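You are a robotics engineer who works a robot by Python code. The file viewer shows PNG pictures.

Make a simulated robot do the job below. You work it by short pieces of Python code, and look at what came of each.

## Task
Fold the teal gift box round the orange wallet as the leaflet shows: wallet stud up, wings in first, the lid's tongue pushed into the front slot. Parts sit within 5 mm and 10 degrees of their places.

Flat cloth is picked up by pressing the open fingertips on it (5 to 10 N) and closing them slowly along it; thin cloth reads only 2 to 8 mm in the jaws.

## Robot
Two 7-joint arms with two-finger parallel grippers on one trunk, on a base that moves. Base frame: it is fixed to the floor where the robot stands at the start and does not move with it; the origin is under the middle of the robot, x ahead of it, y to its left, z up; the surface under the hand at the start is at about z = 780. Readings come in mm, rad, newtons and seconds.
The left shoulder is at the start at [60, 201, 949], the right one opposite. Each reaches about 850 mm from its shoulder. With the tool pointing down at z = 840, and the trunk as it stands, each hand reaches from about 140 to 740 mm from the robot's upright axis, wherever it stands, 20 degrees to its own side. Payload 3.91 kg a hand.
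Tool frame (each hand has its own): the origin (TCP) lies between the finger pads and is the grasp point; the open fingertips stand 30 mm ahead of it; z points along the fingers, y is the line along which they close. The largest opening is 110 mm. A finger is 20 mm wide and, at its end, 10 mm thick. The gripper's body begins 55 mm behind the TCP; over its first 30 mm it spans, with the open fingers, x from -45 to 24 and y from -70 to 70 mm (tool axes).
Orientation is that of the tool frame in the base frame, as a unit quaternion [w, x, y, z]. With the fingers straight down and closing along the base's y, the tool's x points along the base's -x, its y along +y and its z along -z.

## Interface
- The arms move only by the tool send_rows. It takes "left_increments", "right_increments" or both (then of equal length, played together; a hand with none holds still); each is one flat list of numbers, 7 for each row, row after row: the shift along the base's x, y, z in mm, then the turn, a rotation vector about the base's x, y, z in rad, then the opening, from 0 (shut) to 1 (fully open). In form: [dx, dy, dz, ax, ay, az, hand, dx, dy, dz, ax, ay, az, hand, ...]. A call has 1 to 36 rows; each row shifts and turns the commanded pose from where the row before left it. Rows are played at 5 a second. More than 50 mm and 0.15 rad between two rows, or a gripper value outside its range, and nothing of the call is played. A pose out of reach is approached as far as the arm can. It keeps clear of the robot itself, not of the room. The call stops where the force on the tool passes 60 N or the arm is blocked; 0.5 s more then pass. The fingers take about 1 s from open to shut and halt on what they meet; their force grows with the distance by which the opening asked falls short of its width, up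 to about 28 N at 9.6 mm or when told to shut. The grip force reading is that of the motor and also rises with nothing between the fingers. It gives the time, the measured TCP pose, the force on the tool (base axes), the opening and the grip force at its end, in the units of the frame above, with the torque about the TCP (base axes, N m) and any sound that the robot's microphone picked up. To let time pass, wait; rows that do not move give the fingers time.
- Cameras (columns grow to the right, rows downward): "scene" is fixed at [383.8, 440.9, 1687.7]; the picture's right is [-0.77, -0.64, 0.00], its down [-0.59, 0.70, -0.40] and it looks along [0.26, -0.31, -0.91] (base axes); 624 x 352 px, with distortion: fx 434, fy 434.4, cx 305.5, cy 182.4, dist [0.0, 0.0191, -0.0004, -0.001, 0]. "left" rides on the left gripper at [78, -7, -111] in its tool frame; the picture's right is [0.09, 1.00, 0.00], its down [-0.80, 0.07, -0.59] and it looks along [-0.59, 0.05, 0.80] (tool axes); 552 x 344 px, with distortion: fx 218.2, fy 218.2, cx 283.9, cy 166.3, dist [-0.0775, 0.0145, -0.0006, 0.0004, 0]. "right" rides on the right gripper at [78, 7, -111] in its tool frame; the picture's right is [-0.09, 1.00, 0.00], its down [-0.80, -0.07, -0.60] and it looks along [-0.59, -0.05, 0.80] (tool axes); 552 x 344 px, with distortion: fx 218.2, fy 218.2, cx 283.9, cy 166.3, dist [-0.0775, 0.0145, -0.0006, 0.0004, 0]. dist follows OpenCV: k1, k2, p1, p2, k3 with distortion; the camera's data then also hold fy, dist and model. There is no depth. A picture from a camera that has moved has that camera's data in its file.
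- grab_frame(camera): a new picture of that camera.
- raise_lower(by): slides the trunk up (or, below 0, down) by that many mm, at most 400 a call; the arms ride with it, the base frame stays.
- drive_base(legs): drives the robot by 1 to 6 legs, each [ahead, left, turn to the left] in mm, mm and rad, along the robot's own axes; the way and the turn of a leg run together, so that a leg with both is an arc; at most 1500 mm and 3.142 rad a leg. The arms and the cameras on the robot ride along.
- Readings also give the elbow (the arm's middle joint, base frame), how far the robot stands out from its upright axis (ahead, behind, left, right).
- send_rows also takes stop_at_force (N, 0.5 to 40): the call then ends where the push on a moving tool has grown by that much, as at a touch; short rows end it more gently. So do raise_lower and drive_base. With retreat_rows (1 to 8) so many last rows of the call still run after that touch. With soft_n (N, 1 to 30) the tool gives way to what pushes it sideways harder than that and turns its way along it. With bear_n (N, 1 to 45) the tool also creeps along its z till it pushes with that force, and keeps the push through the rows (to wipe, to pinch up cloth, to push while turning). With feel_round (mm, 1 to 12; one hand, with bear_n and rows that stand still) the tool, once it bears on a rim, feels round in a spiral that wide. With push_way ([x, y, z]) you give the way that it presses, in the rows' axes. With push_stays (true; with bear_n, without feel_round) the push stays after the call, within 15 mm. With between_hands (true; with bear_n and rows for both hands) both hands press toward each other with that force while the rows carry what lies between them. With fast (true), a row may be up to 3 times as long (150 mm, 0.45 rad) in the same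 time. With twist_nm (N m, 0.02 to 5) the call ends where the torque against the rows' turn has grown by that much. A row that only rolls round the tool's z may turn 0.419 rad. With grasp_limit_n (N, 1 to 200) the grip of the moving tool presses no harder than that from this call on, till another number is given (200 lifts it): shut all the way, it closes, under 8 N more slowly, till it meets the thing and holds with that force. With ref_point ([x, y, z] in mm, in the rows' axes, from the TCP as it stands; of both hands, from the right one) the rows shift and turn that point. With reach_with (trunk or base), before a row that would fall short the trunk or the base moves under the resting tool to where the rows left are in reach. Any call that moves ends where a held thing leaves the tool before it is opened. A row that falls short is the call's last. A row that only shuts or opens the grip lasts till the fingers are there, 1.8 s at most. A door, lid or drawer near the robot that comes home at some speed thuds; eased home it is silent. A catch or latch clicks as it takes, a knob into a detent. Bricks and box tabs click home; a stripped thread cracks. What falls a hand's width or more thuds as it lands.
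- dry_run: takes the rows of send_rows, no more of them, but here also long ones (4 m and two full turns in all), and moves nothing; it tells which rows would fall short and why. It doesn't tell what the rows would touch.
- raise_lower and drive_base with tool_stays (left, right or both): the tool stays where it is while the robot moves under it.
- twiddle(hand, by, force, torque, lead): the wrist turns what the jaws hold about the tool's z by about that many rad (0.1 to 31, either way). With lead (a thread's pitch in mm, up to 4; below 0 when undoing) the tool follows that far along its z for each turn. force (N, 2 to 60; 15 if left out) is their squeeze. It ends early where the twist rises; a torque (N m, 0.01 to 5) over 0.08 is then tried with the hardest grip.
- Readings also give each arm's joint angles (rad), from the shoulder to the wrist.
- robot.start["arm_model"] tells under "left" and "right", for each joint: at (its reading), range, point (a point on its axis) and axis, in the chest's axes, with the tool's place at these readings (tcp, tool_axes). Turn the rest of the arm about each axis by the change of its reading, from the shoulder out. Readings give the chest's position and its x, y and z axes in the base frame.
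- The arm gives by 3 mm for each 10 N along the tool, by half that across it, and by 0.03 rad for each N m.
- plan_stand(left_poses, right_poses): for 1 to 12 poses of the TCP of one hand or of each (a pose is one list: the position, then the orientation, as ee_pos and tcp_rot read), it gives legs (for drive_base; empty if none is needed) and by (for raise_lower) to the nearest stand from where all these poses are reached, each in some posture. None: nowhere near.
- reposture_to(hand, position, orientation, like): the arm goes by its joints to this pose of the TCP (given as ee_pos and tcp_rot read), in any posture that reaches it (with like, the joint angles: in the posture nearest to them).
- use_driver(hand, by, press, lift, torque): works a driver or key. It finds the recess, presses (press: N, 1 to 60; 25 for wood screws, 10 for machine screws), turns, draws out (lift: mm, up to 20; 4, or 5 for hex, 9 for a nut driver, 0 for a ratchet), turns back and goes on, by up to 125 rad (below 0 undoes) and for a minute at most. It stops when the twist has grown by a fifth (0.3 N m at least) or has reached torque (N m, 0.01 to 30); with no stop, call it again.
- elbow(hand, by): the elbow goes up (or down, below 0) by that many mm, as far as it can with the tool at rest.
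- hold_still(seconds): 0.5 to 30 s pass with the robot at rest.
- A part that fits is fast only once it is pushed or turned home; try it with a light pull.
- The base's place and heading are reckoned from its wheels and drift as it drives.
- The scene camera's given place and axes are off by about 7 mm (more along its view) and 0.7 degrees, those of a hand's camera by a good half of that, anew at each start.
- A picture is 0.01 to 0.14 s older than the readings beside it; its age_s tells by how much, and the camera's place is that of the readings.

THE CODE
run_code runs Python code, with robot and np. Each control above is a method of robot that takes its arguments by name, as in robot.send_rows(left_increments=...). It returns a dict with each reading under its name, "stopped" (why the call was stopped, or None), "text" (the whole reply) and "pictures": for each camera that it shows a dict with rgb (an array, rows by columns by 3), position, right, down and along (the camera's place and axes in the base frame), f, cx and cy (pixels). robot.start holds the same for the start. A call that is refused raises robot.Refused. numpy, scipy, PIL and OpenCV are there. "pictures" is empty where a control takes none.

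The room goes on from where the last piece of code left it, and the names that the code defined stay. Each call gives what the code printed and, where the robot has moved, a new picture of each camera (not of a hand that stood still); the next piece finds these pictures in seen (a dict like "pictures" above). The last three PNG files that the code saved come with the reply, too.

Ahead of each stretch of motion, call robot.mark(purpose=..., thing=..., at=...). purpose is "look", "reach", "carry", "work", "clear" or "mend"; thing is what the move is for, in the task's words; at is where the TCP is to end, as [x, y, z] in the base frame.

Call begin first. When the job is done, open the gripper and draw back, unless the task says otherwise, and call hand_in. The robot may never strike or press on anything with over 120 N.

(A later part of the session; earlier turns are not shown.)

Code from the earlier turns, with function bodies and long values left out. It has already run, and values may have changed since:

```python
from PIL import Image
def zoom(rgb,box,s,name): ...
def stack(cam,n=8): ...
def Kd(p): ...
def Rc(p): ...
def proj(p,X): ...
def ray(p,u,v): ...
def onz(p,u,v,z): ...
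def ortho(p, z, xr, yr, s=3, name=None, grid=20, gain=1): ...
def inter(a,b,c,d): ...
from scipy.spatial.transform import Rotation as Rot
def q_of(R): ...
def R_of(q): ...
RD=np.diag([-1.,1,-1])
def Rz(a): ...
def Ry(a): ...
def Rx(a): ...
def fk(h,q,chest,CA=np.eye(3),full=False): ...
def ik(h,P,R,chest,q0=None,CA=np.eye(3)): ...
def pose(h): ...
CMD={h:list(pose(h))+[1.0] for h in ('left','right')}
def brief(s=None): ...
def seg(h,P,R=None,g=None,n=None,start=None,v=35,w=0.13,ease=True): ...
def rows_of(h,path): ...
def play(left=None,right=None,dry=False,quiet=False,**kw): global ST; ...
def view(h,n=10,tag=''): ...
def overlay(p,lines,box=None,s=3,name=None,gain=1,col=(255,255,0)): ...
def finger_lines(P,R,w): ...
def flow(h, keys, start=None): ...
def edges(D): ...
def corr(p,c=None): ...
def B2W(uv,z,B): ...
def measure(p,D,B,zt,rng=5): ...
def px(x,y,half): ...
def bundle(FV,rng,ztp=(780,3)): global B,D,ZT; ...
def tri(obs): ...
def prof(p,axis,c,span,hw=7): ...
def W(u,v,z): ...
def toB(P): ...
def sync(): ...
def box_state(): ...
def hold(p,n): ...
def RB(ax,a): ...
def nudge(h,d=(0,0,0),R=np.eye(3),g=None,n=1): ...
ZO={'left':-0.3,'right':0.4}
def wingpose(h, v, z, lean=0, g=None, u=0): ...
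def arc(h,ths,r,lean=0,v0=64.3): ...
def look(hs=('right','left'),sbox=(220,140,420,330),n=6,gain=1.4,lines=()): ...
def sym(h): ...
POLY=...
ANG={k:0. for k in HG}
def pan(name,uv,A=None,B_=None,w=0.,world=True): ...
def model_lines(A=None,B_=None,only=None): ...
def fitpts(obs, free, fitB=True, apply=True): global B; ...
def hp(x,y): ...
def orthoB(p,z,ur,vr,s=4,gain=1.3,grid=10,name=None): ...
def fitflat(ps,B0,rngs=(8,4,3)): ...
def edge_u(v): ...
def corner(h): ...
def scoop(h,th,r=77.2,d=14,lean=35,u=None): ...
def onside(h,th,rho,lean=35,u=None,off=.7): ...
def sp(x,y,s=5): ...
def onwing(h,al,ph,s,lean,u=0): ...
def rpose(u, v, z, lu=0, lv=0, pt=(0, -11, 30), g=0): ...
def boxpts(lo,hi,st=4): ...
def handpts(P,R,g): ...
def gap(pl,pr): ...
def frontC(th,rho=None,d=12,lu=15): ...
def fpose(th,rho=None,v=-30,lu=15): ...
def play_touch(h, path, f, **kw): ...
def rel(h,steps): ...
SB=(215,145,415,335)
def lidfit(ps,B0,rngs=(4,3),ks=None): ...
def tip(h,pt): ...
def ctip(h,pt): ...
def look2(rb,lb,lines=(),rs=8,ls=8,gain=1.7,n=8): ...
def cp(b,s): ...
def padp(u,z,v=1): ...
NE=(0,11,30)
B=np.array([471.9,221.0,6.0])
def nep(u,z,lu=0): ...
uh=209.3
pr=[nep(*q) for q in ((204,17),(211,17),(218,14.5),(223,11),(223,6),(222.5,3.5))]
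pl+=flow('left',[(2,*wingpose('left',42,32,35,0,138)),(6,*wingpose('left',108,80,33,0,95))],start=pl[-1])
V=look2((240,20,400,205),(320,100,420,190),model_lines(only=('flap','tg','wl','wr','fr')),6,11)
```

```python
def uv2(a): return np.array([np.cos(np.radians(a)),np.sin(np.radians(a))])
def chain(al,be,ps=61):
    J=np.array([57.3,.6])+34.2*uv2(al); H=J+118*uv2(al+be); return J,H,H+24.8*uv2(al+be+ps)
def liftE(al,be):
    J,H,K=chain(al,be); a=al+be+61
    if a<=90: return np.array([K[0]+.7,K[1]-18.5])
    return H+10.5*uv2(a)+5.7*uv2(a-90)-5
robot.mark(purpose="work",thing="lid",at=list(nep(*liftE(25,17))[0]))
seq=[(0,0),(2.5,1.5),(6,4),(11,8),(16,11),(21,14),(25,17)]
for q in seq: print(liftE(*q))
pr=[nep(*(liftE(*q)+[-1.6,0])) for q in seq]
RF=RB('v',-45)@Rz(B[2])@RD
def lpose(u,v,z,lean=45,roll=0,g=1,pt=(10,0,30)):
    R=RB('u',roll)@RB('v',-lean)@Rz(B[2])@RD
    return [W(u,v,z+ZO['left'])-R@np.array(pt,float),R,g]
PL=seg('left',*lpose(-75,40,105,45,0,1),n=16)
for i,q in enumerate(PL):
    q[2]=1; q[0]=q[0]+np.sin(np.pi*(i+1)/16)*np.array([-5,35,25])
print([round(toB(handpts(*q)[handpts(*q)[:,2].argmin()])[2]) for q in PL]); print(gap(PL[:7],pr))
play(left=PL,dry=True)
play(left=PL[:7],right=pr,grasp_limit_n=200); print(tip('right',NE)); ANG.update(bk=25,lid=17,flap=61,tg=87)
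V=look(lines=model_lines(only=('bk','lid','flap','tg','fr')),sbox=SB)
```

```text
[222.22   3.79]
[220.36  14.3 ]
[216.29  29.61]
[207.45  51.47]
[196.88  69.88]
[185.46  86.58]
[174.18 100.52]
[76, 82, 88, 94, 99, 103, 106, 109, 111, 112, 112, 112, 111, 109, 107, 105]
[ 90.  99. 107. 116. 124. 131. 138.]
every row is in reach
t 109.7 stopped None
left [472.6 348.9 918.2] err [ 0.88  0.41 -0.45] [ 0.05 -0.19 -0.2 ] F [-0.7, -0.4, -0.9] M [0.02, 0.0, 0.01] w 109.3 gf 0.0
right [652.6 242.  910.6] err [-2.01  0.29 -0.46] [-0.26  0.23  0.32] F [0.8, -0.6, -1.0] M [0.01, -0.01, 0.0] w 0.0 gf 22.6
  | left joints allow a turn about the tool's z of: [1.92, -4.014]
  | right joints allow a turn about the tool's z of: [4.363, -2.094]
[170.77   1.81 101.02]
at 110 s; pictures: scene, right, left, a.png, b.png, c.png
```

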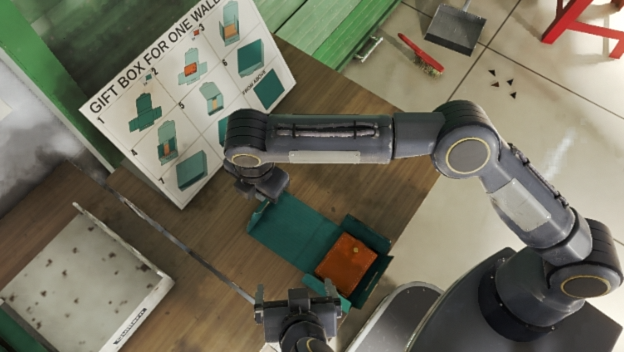

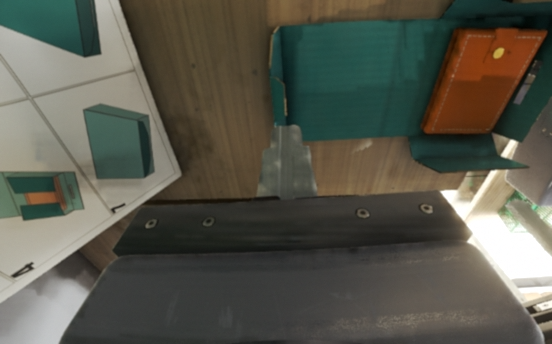

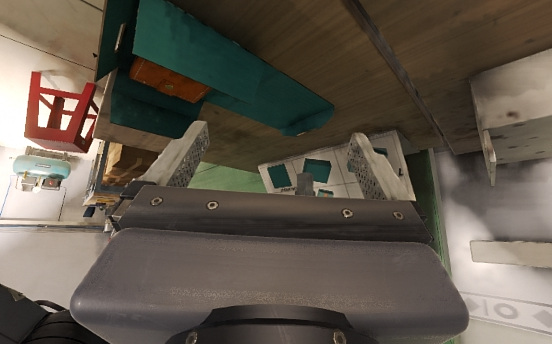

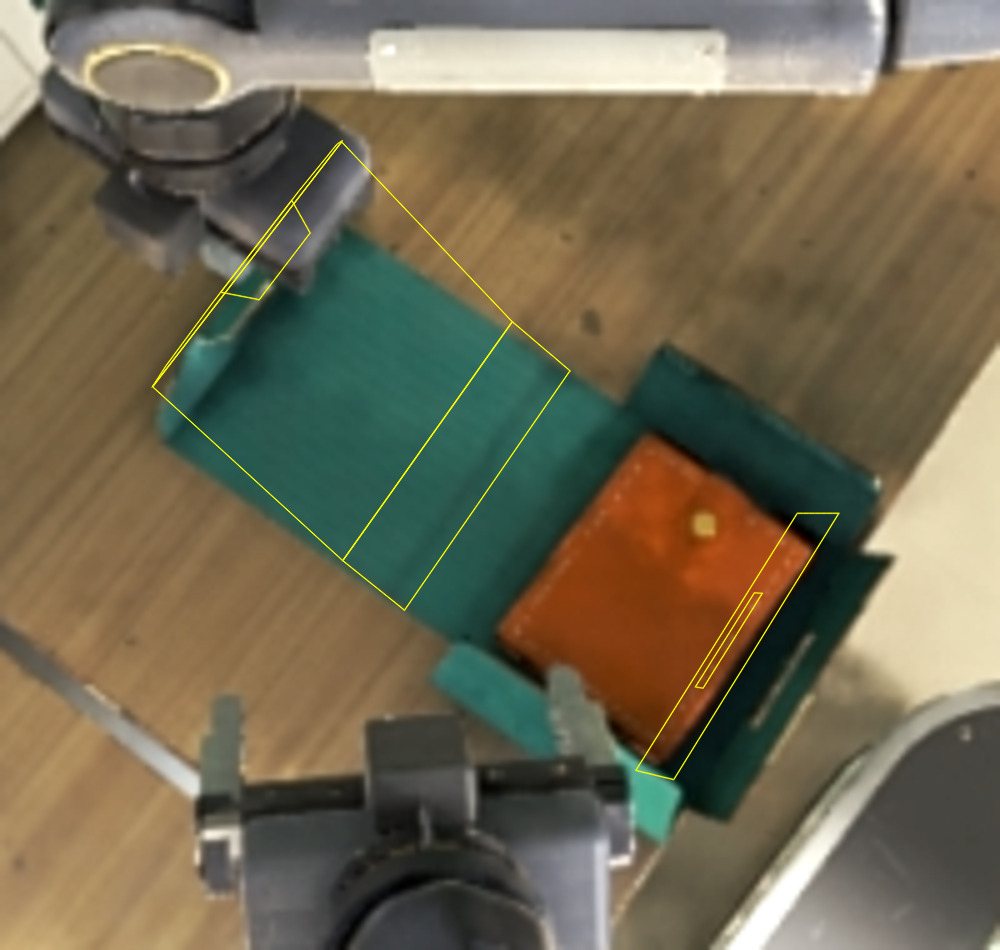

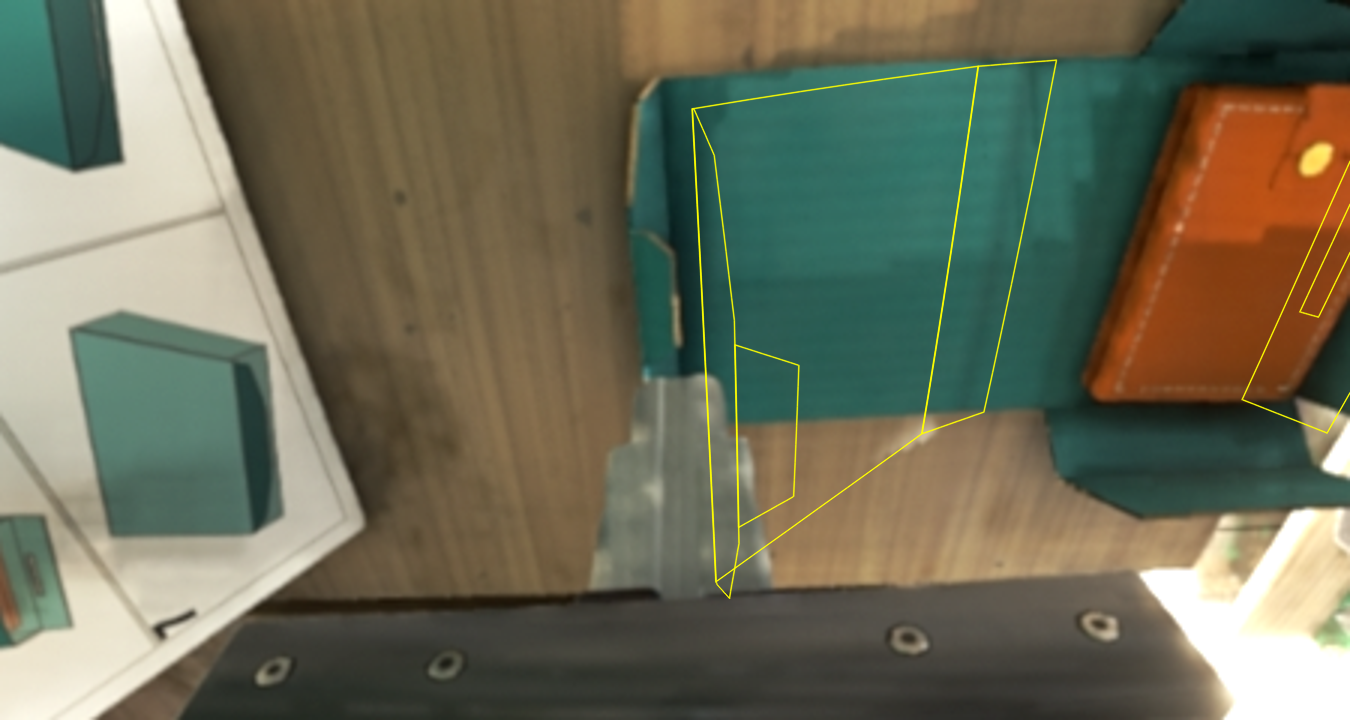

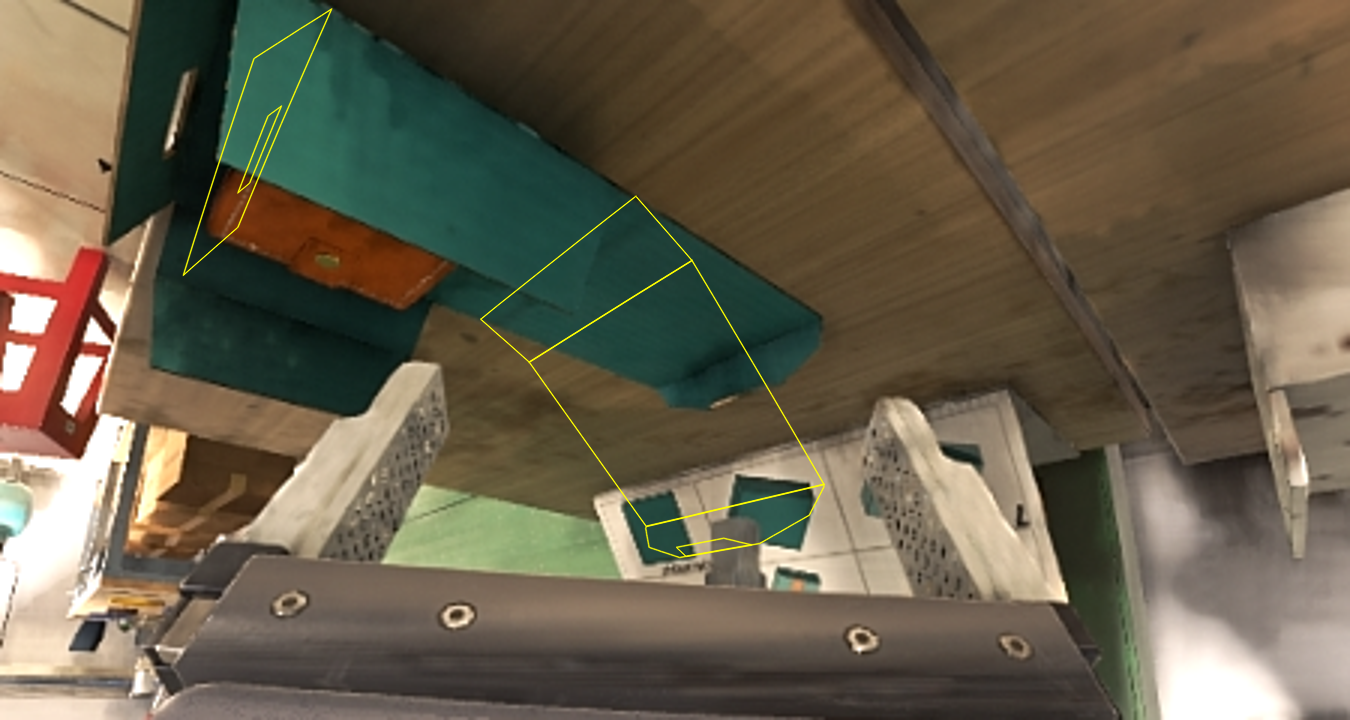

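```python
r,l,s=V['right'],V['left'],V['scene']
ANG.update(bk=0,lid=0); B=np.r_[W(-32,0,0)[:2],5.5]
fitpts([(s,'fr',(-90.7,-64.8),sp(893,555)),(s,'fr',(-90.7,64.8),sp(727,821)),(s,'gr',(50.2,-141.7),sp(667,339)),(s,'gr',(-50.2,-141.7),sp(876,476)),(s,'lid',(209.6,63.8),sp(166,444)),(s,'wl',(55.9,96),sp(433,680)),(s,'wl',(-55.9,96),sp(664,843)),(s,'gl',(50.2,141.7),sp(460,640)),(s,'gl',(-50.2,141.7),sp(682,790)),(s,'base',(57.5,-64.3),sp(622,406)),
(r,'lid',(209.6,-63.8),hp(661,77)),(r,'base',(57.5,-64.3),hp(1142,54)),(r,'gl',(50.2,141.7),hp(1140,518)),(r,'wl',(55.9,96),hp(1058,477)),(r,'flap',(234.4,-28.5),hp(628,208)),(r,'tg',(248,-16.9),hp(673,252)),(r,'base',(57.5,64.3),hp(1046,409)),
(l,'lid',(209.6,63.8),hp(823,318)),(l,'fr',(-90.7,-64.8),hp(105,246)),(l,'gr',(-50.2,-141.7),hp(150,367)),(l,'gl',(-50.2,141.7),hp(217,162)),(l,'gl',(50.2,141.7),hp(579,314))],['wl','wr','gl','gr','fr','lid','flap','tg'])
Image.fromarray(np.hstack([orthoB(p,17.5,(-75,75),(-80,80),5,g,10) for p,g in ((s,1.6),(r,1.8))])).save('a.png')
print(edge_u(0))
```

```text
B [446.83 218.98   5.27] {'wl': np.float64(51.8), 'wr': np.float64(48.7), 'gl': np.float64(53.4), 'gr': np.float64(54.2), 'fr': np.float64(63.0), 'lid': np.float64(0.4), 'flap': np.float64(61.4), 'tg': np.float64(93.8)} res [-0.1 -0.6 -0.3 -0.3 -0.6 -0.2  0.1 -0.2 -0.7 -0.9 -1.  -1.5 -0.4 -1.1 -0.3 -1.4 -0.7 -0.7 -0.3 -1.  -0.3 -0.2 -2.   0.2  0.6  1.7 -0.   1.1  0.6  0.7 -0.6
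 -0.9 -2.2  0.  -0.9 -0.  -0.5  0.  -1.4 -0.4 -1.1 -1.9 -2.6 -0.3]
-61.86117836138103
at 110 s; pictures: a.png
```

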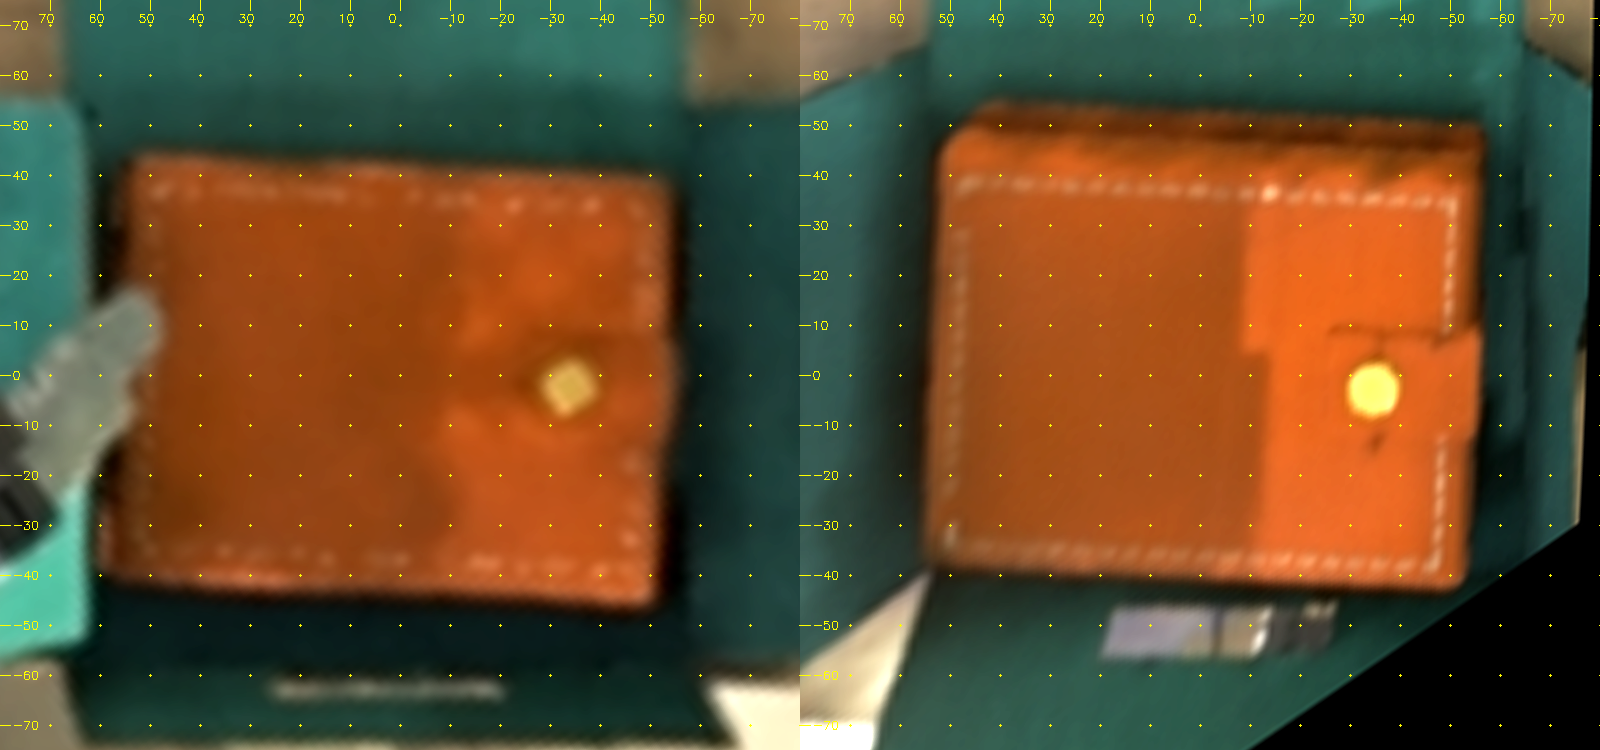

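```python
ANG.update(lid=0,tg=88)
PA=(10,-55,30)
def lA(v,z,roll,u=-36,lean=45): return lpose(u,v,z,lean,roll,1,PA)
pl=flow('left',[(7,*lA(-35,105,8,-55,42)),(11,*lA(-84,85,16,-45)),(14,*lA(-85,58,16))])
pr=flow('right',[(6,*rpose(115,0,45,0,0,(0,0,30))),(11,*rpose(105,0,3,0,0,(0,0,30))),(14,*rpose(105,0,-.6,0,0,(0,0,30)))])
pg=[lA(*q) for q in ((-78,57.7,16),(-66,59,16),(-50,56.7,16),(-38,51.3,16),(-32.5,48,14),(-32.5,48,9),(-34,49,4),(-44,54,1.5),(-53,54,0),(-55,51,0))]
print(gap(pl+pg,pr)); print([round(np.linalg.norm(Rot.from_matrix(b[1]@a[1].T).as_rotvec()),2) for a,b in zip([CMD['left']]+pl,pl)])
play(left=pl+pg+[lpose(-36,0,33),lpose(-75,0,60),lpose(-80,0,12)],right=pr,dry=True)
```

```text
[126. 116. 107. 100.  94.  87.  81.  82.  74.  68.  64.  61.  58.  55.  55.  56.  62.  61.  61.  60.  60.  61.  64.  66.]
[np.float64(0.12), np.float64(0.12), np.float64(0.12), np.float64(0.12), np.float64(0.12), np.float64(0.12), np.float64(0.12), np.float64(0.04), np.float64(0.04), np.float64(0.04), np.float64(0.04), np.float64(0.0), np.float64(0.0), np.float64(0.0)]
every row is in reach
at 110 s; pictures: scene
```

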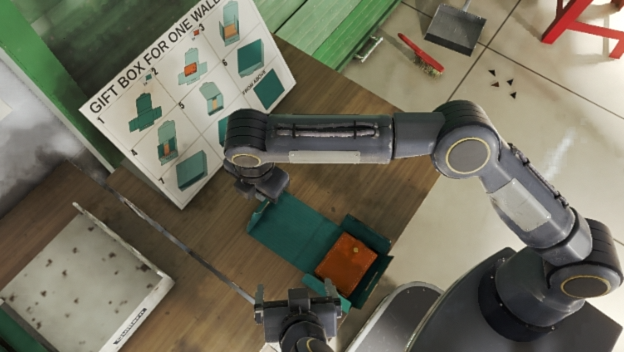

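```python
robot.mark(purpose="reach",thing="wings of the gift box",at=list(pl[-1][0]))
play(left=pl,right=pr); print(tip('left',PA))
robot.mark(purpose="work",thing="wings of the gift box",at=list(lpose(-36,0,33)[0]))
play(left=pg[:5]); print(tip('left',PA),tip('left',(10,55,30)))
ANG.update(wr=92,gr=61); SB=(230,155,430,345)
V=look(lines=model_lines(only=('wl','wr','gl','gr','fr')),sbox=SB)
```

```text
t 114.8 stopped None
left [401.2 174.7 881.8] err [0.63 0.09 1.72] [ 0.13  0.35 -0.25] F [-1.0, -0.3, 0.4] M [0.02, -0.02, 0.01] w 109.3 gf 0.0
right [551.2 227.4 811.7] err [-0.19 -1.22  2.07] [-0.32 -0.01 -0.08] F [0.4, -1.6, 6.9] M [-0.05, -0.02, 0.01] w 0.0 gf 21.9
  | left joints allow a turn about the tool's z of: [5.061, -1.047]
  | right joints allow a turn about the tool's z of: [3.491, -2.443]
[-35.81 -84.91  59.61]
t 116.4 stopped None
left [395.1 228.9 868. ] err [-0.52  0.56 -0.48] [ 0.02  0.18 -0.04] F [0.2, -0.4, -0.2] M [0.0, 0.01, 0.0] w 109.3 gf 0.1
right [551.2 227.4 811.7] err [-0.19 -1.22  2.07] [-0.32 -0.01 -0.08] F [0.5, -1.8, 5.5] M [0.01, -0.02, -0.03] w 0.0 gf 22.3
  | left joints allow a turn about the tool's z of: [5.061, -0.873]
[-36.62 -31.88  47.54] [-36.46  74.84  74.22]
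at 116 s; pictures: scene, right, left, a.png, b.png, c.png
```

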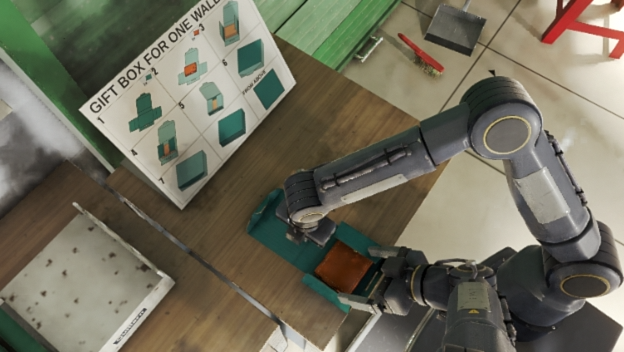

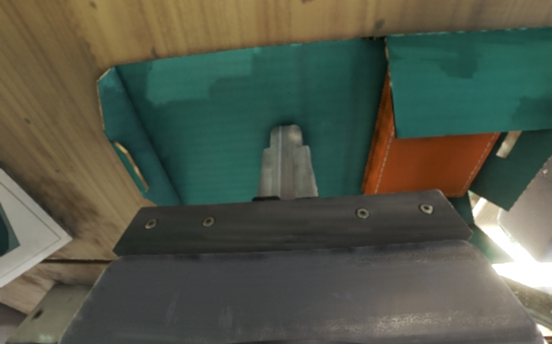

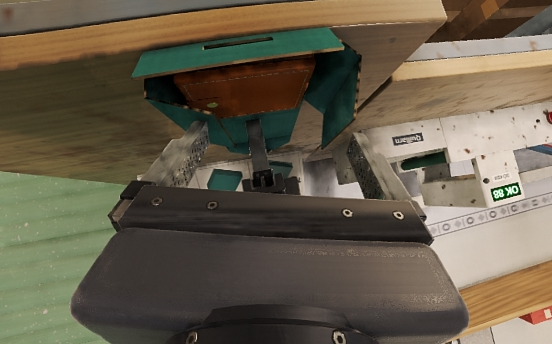

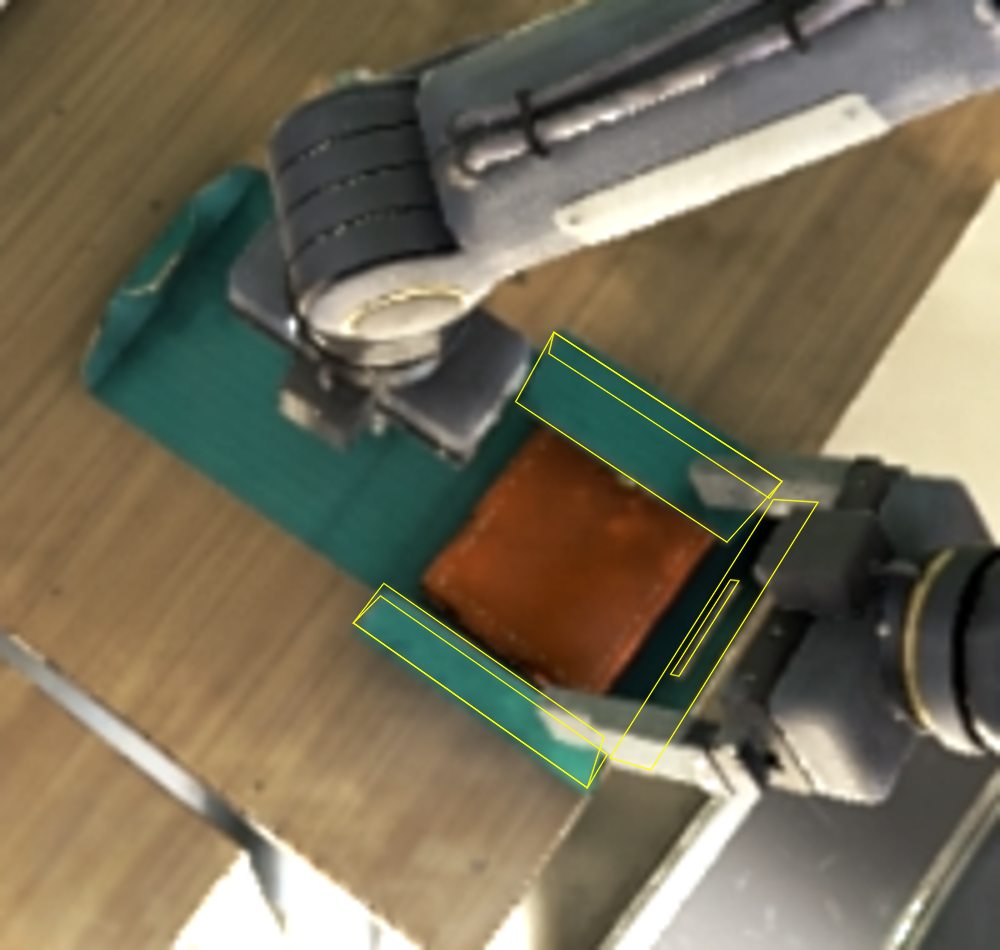

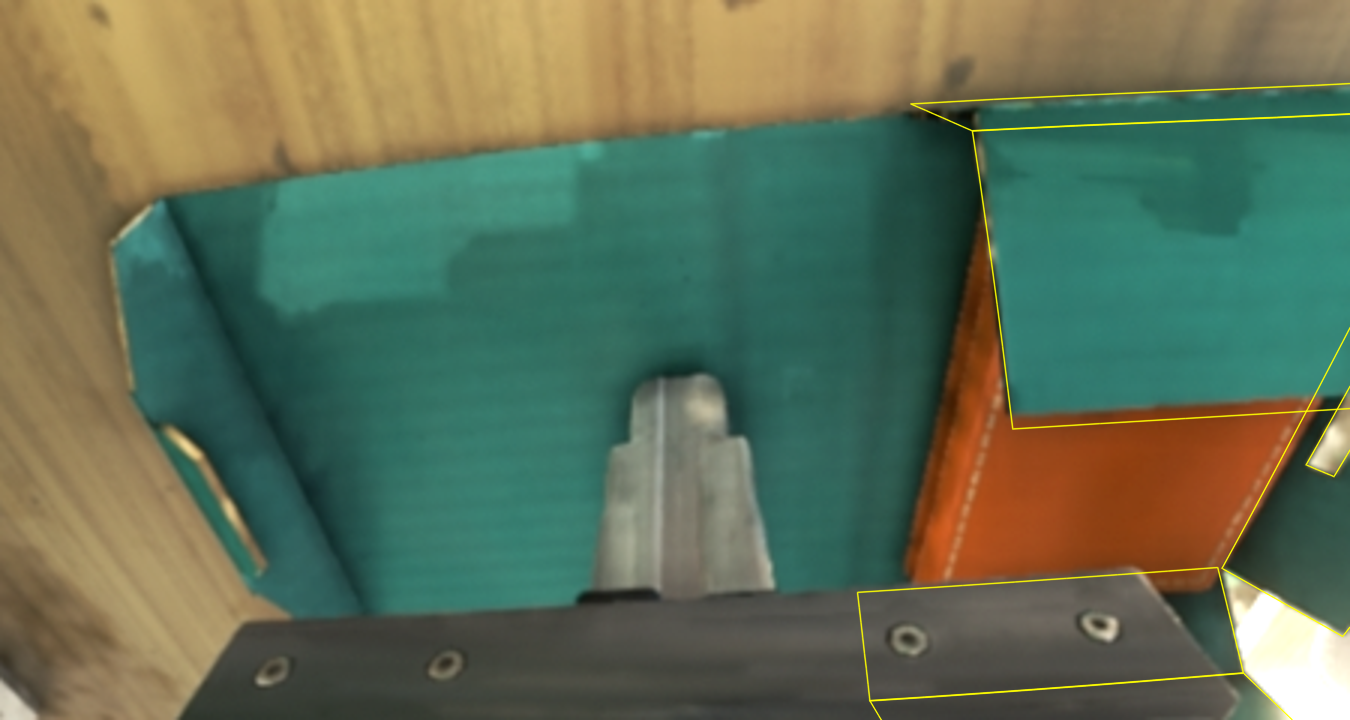

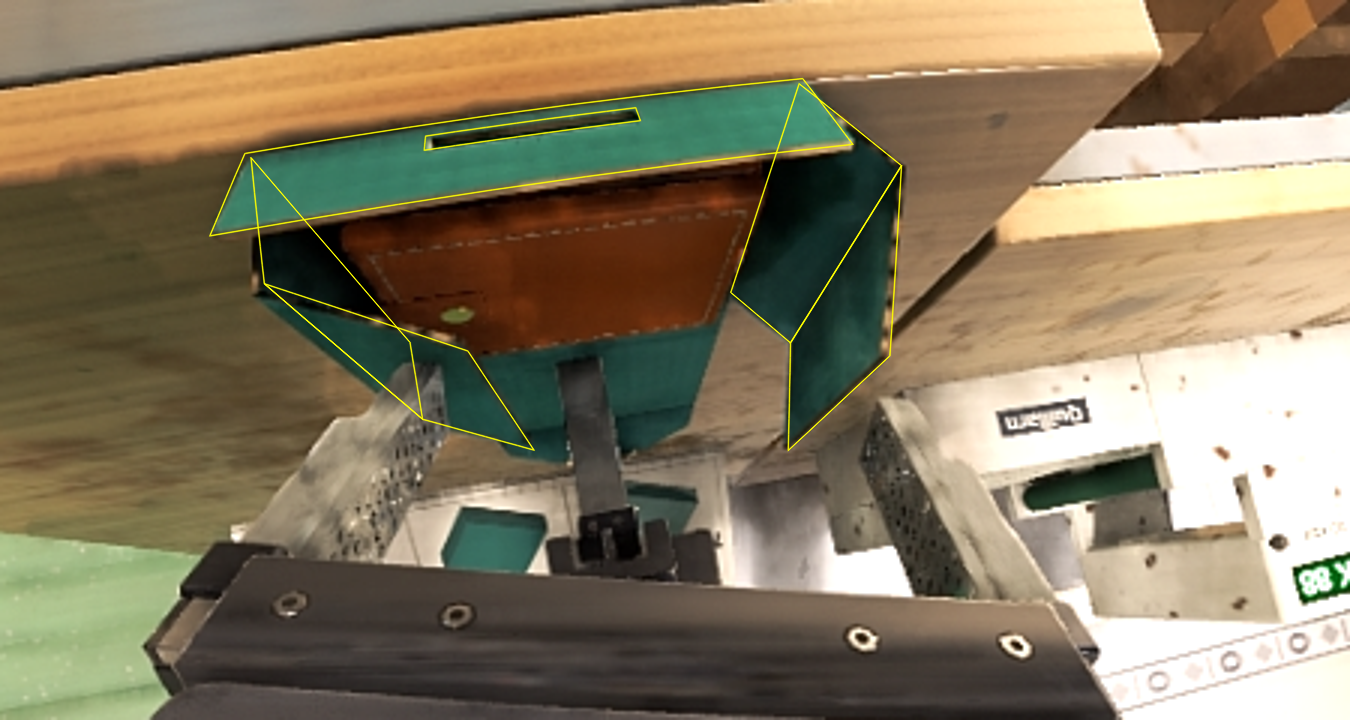

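```python
print(ANG,B)
print(len(pg))
for p in pg: print(np.round(toB(p[0]),1),p[2])
look(lines=model_lines())
```

```text
{'wl': np.float64(51.76263826253835), 'gl': np.float64(53.41882095074431), 'wr': 92, 'gr': 61, 'fr': np.float64(62.98430880208466), 'bk': 0, 'lid': 0, 'flap': np.float64(61.366604712389254), 'tg': 88} [446.83 218.98   5.27]
10
[-50.1 -32.9 100.1] 1
[-50.1 -20.9 101.4] 1
[-50.1  -4.9  99.1] 1
[-50.1   7.1  93.7] 1
[-50.1  14.   88.8] 1
[-50.1  17.4  84.6] 1
[-50.1  18.9  81.2] 1
[-50.1  10.2  83.8] 1
[-50.1   2.   82.4] 1
[-50.1  -0.   79.4] 1
at 116 s; pictures: a.png, b.png, c.png
```

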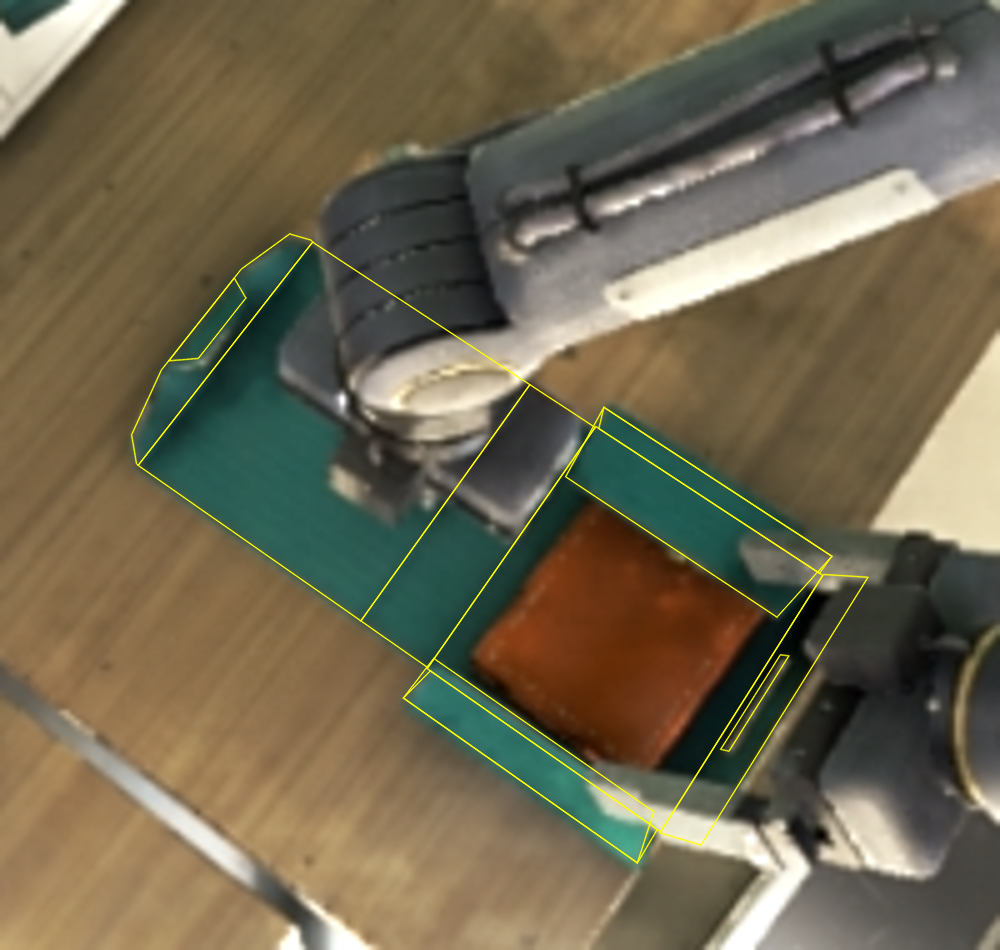

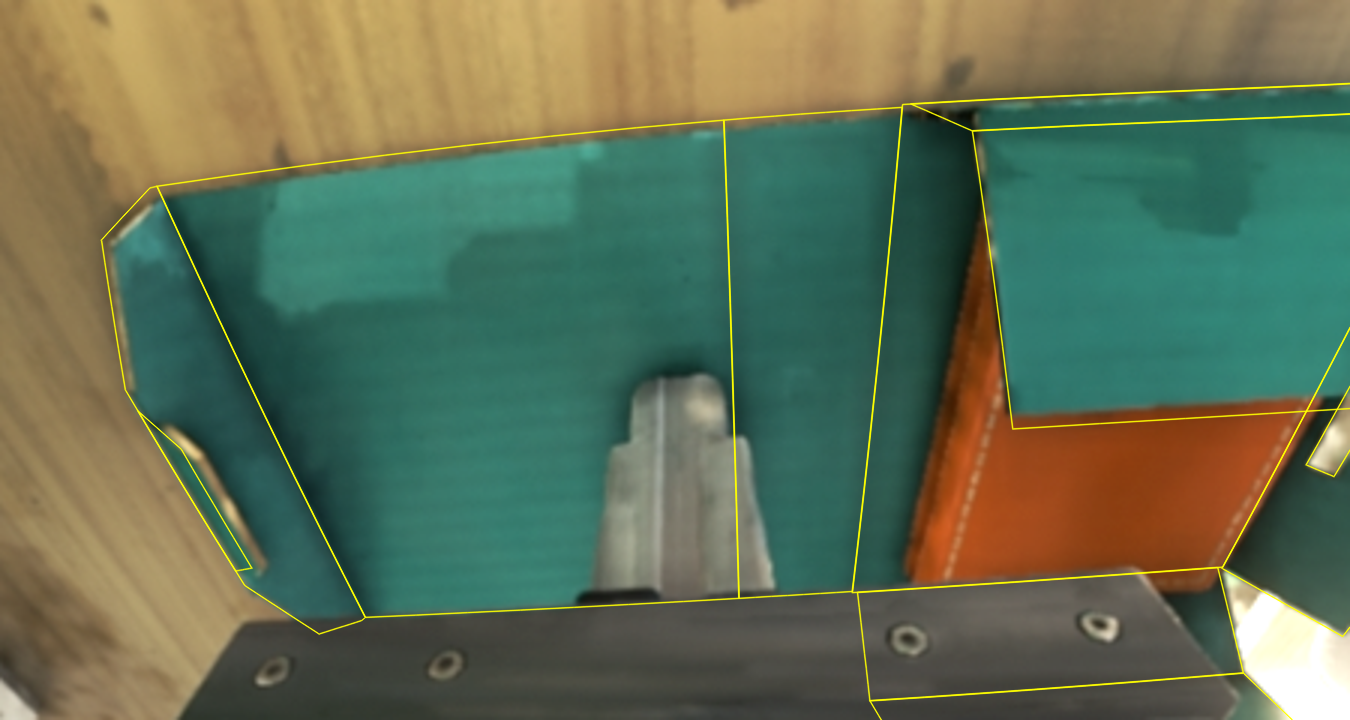

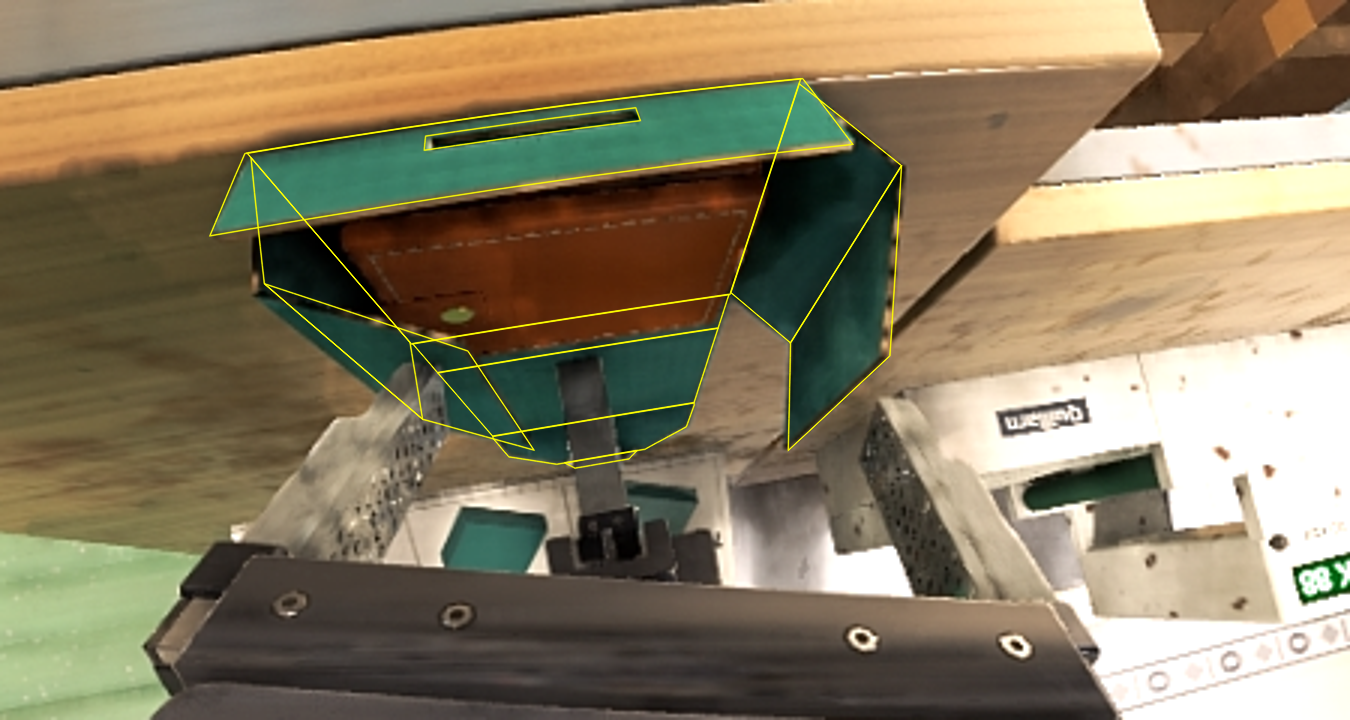

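```python
print(PA)
for p in pg[4:]:
    print(np.round(toB(p[0]+p[1]@np.array([10,-55,30.])),1),np.round(toB(p[0]+p[1]@np.array([10,55,30.])),1))
robot.mark(purpose='work',thing='wings',at=[float(x) for x in pg[-1][0]])
s=play(left=pg[5:])
L=look(lines=model_lines(),sbox=SB)
```

```text
(10, -55, 30)
[-36.  -32.5  48.1] [-36.   74.2  74.7]
[-36.  -32.5  48.1] [-36.   76.1  65.3]
[-36.  -34.   49.1] [-36.   75.7  56.8]
[-36.  -44.   54.1] [-36.  66.  57.]
[-36.  -53.   54.1] [-36.   57.   54.1]
[-36.  -55.   51.1] [-36.   55.   51.1]
t 117.7 stopped None
left [397.5 214.4 858.6] err [ 0.6   0.03 -0.42] [ 0.21  0.04 -0.09] F [-0.1, 1.0, 0.8] M [0.0, 0.03, 0.03] w 109.3 gf 0.0
right [551.2 227.5 811.7] err [-0.19 -1.12  2.07] [-0.32 -0.01 -0.08] F [0.1, -1.3, 6.7] M [0.01, 0.01, -0.01] w 0.0 gf 21.9
  | left joints allow a turn about the tool's z of: [5.411, -0.524]
at 118 s; pictures: scene, left, a.png, b.png, c.png
```

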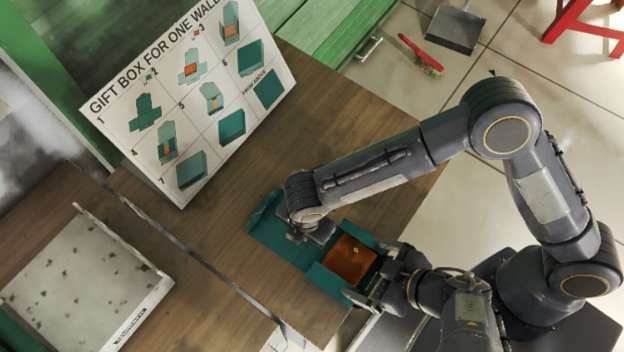

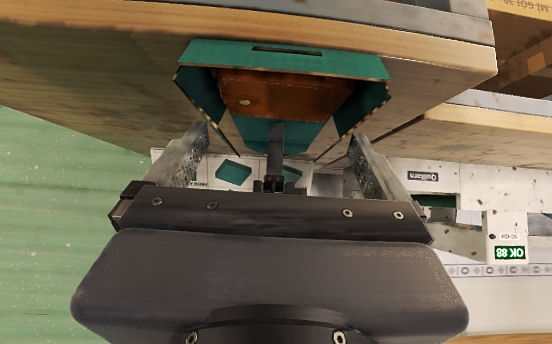

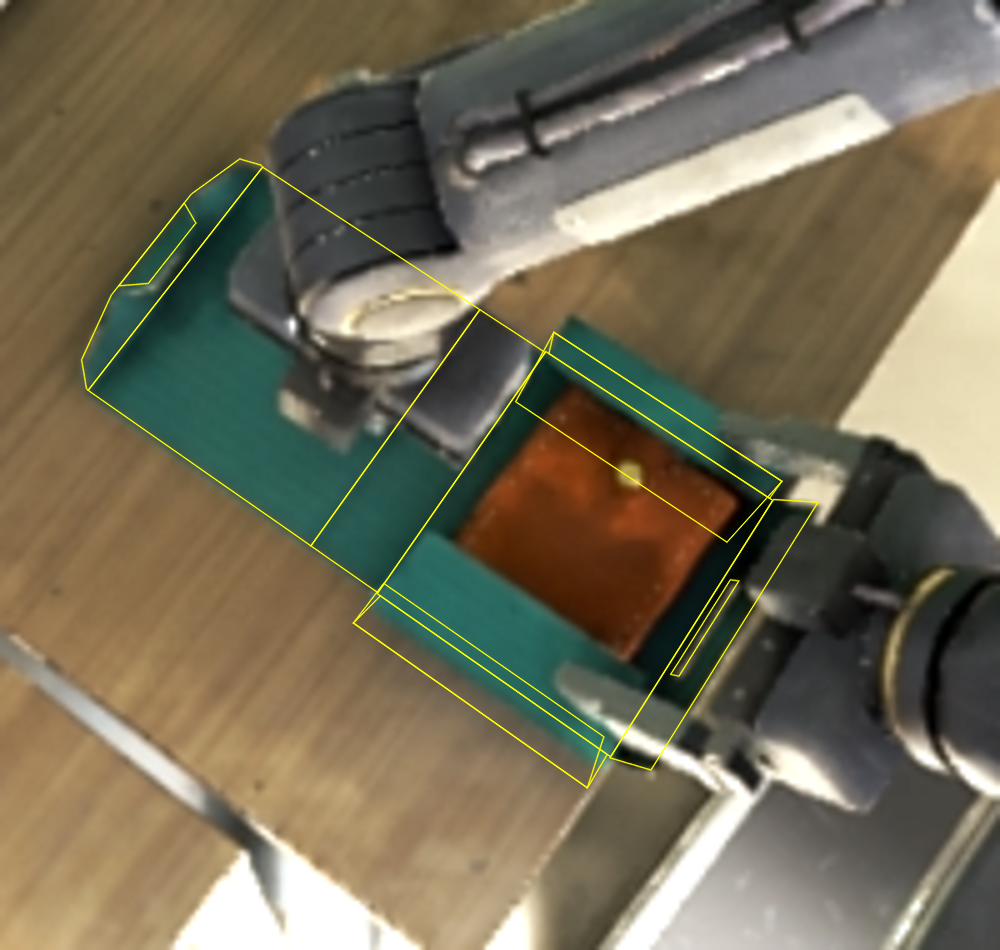

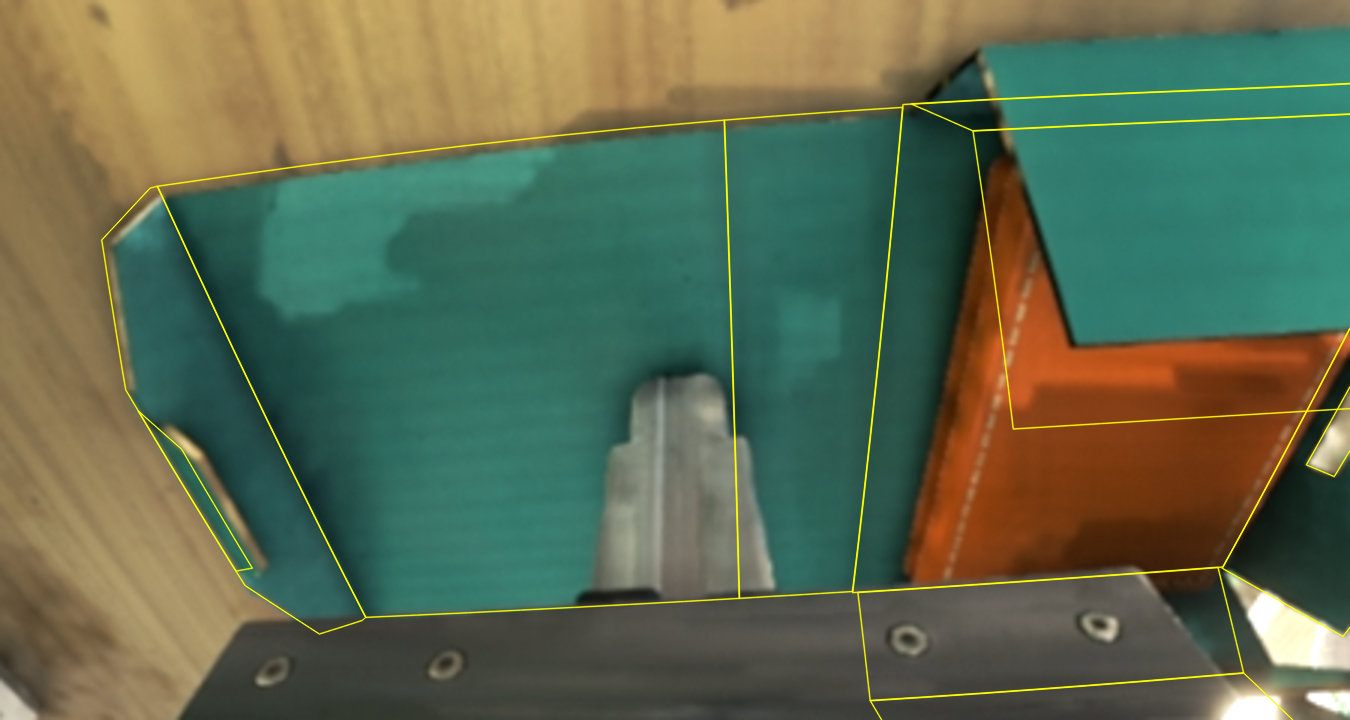

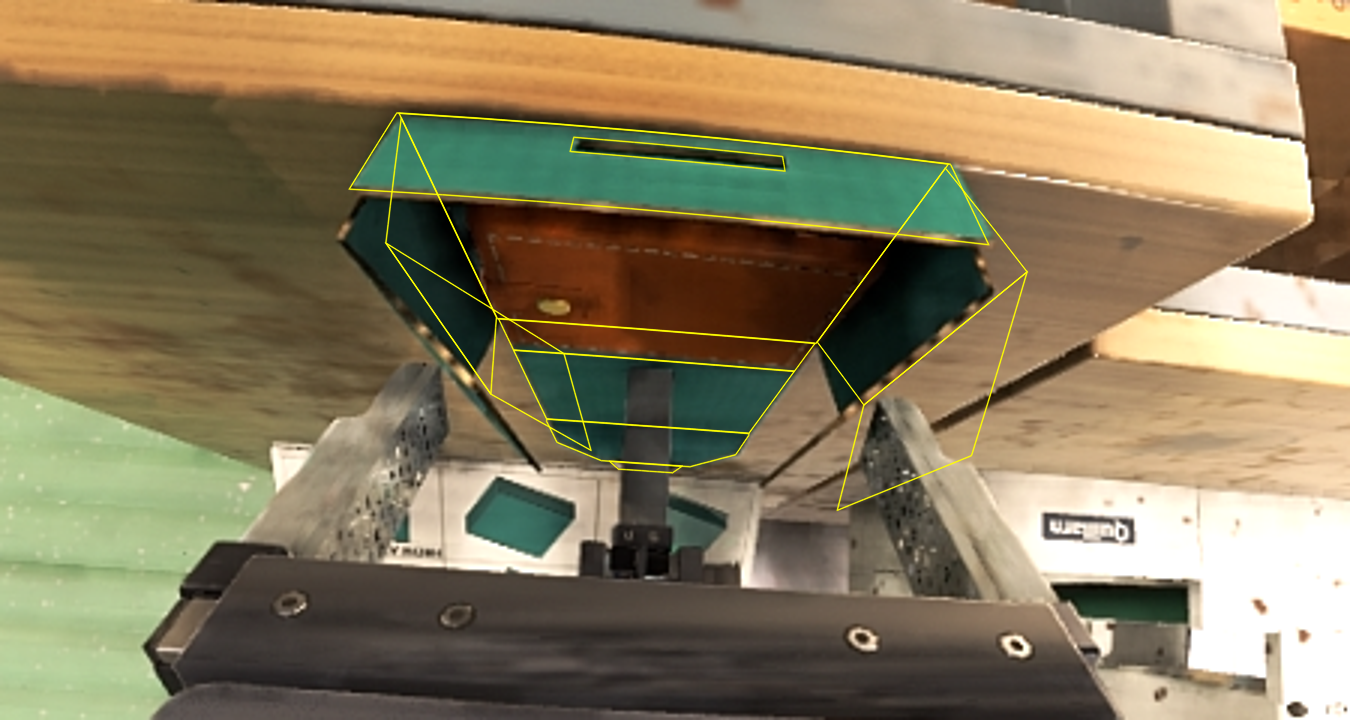

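```python
print(POLY['wl'],POLY['gl'],POLY['wr'],POLY['gr'])
fitpts([(L['left'],'wr',(-55.9,-96),hp(343,235)),(L['left'],'wl',(-55.9,96),hp(990,288)),(L['left'],'gr',(50.2,-141.7),hp(541,470)),(L['left'],'gl',(50.2,141.7),hp(760,486))],['wr','wl','gr','gl'],fitB=False)
a=lpose(-36,0,47,g=74/110)
p=[[CMD['left'][0],CMD['left'][1],74/110]]*2
p+=seg('left',a[0],a[1],74/110,n=3,start=p[-1])
robot.mark(purpose='work',thing='wings',at=[float(x) for x in lpose(-36,0,33)[0]])
s=play(left=p)
L=look(lines=model_lines({**ANG,'wl':90,'wr':90,'gl':62,'gr':62}),sbox=SB)
```

```text
[(-55.9, 64.3), (-55.9, 96), (55.9, 96), (55.9, 64.3)] [(-55.9, 96), (-50.2, 141.7), (50.2, 141.7), (55.9, 96)] [(55.9, -64.3), (55.9, -96), (-55.9, -96), (-55.9, -64.3)] [(55.9, -96), (50.2, -141.7), (-50.2, -141.7), (-55.9, -96)]
B [446.83 218.98   5.27] {'wr': np.float64(73.9), 'wl': np.float64(71.2), 'gr': np.float64(62.9), 'gl': np.float64(64.4)} res [-0.3 -0.   0.1 -0.2  0.4  0.4 -0.2  0.1]
t 120.1 stopped None
left [396.7 214.2 856.3] err [-0.2  -0.17  1.28] [0.16 0.3  0.01] F [-0.2, 0.1, -0.1] M [-0.02, 0.04, 0.0] w 74.5 gf 0.5
right [551.2 227.5 811.7] err [-0.19 -1.12  2.07] [-0.32 -0.01 -0.08] F [-0.1, -1.3, 6.3] M [0.0, -0.03, -0.02] w 0.0 gf 21.7
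  | left joints allow a turn about the tool's z of: [5.411, -0.524]
at 120 s; pictures: scene, left, a.png, b.png, c.png
```

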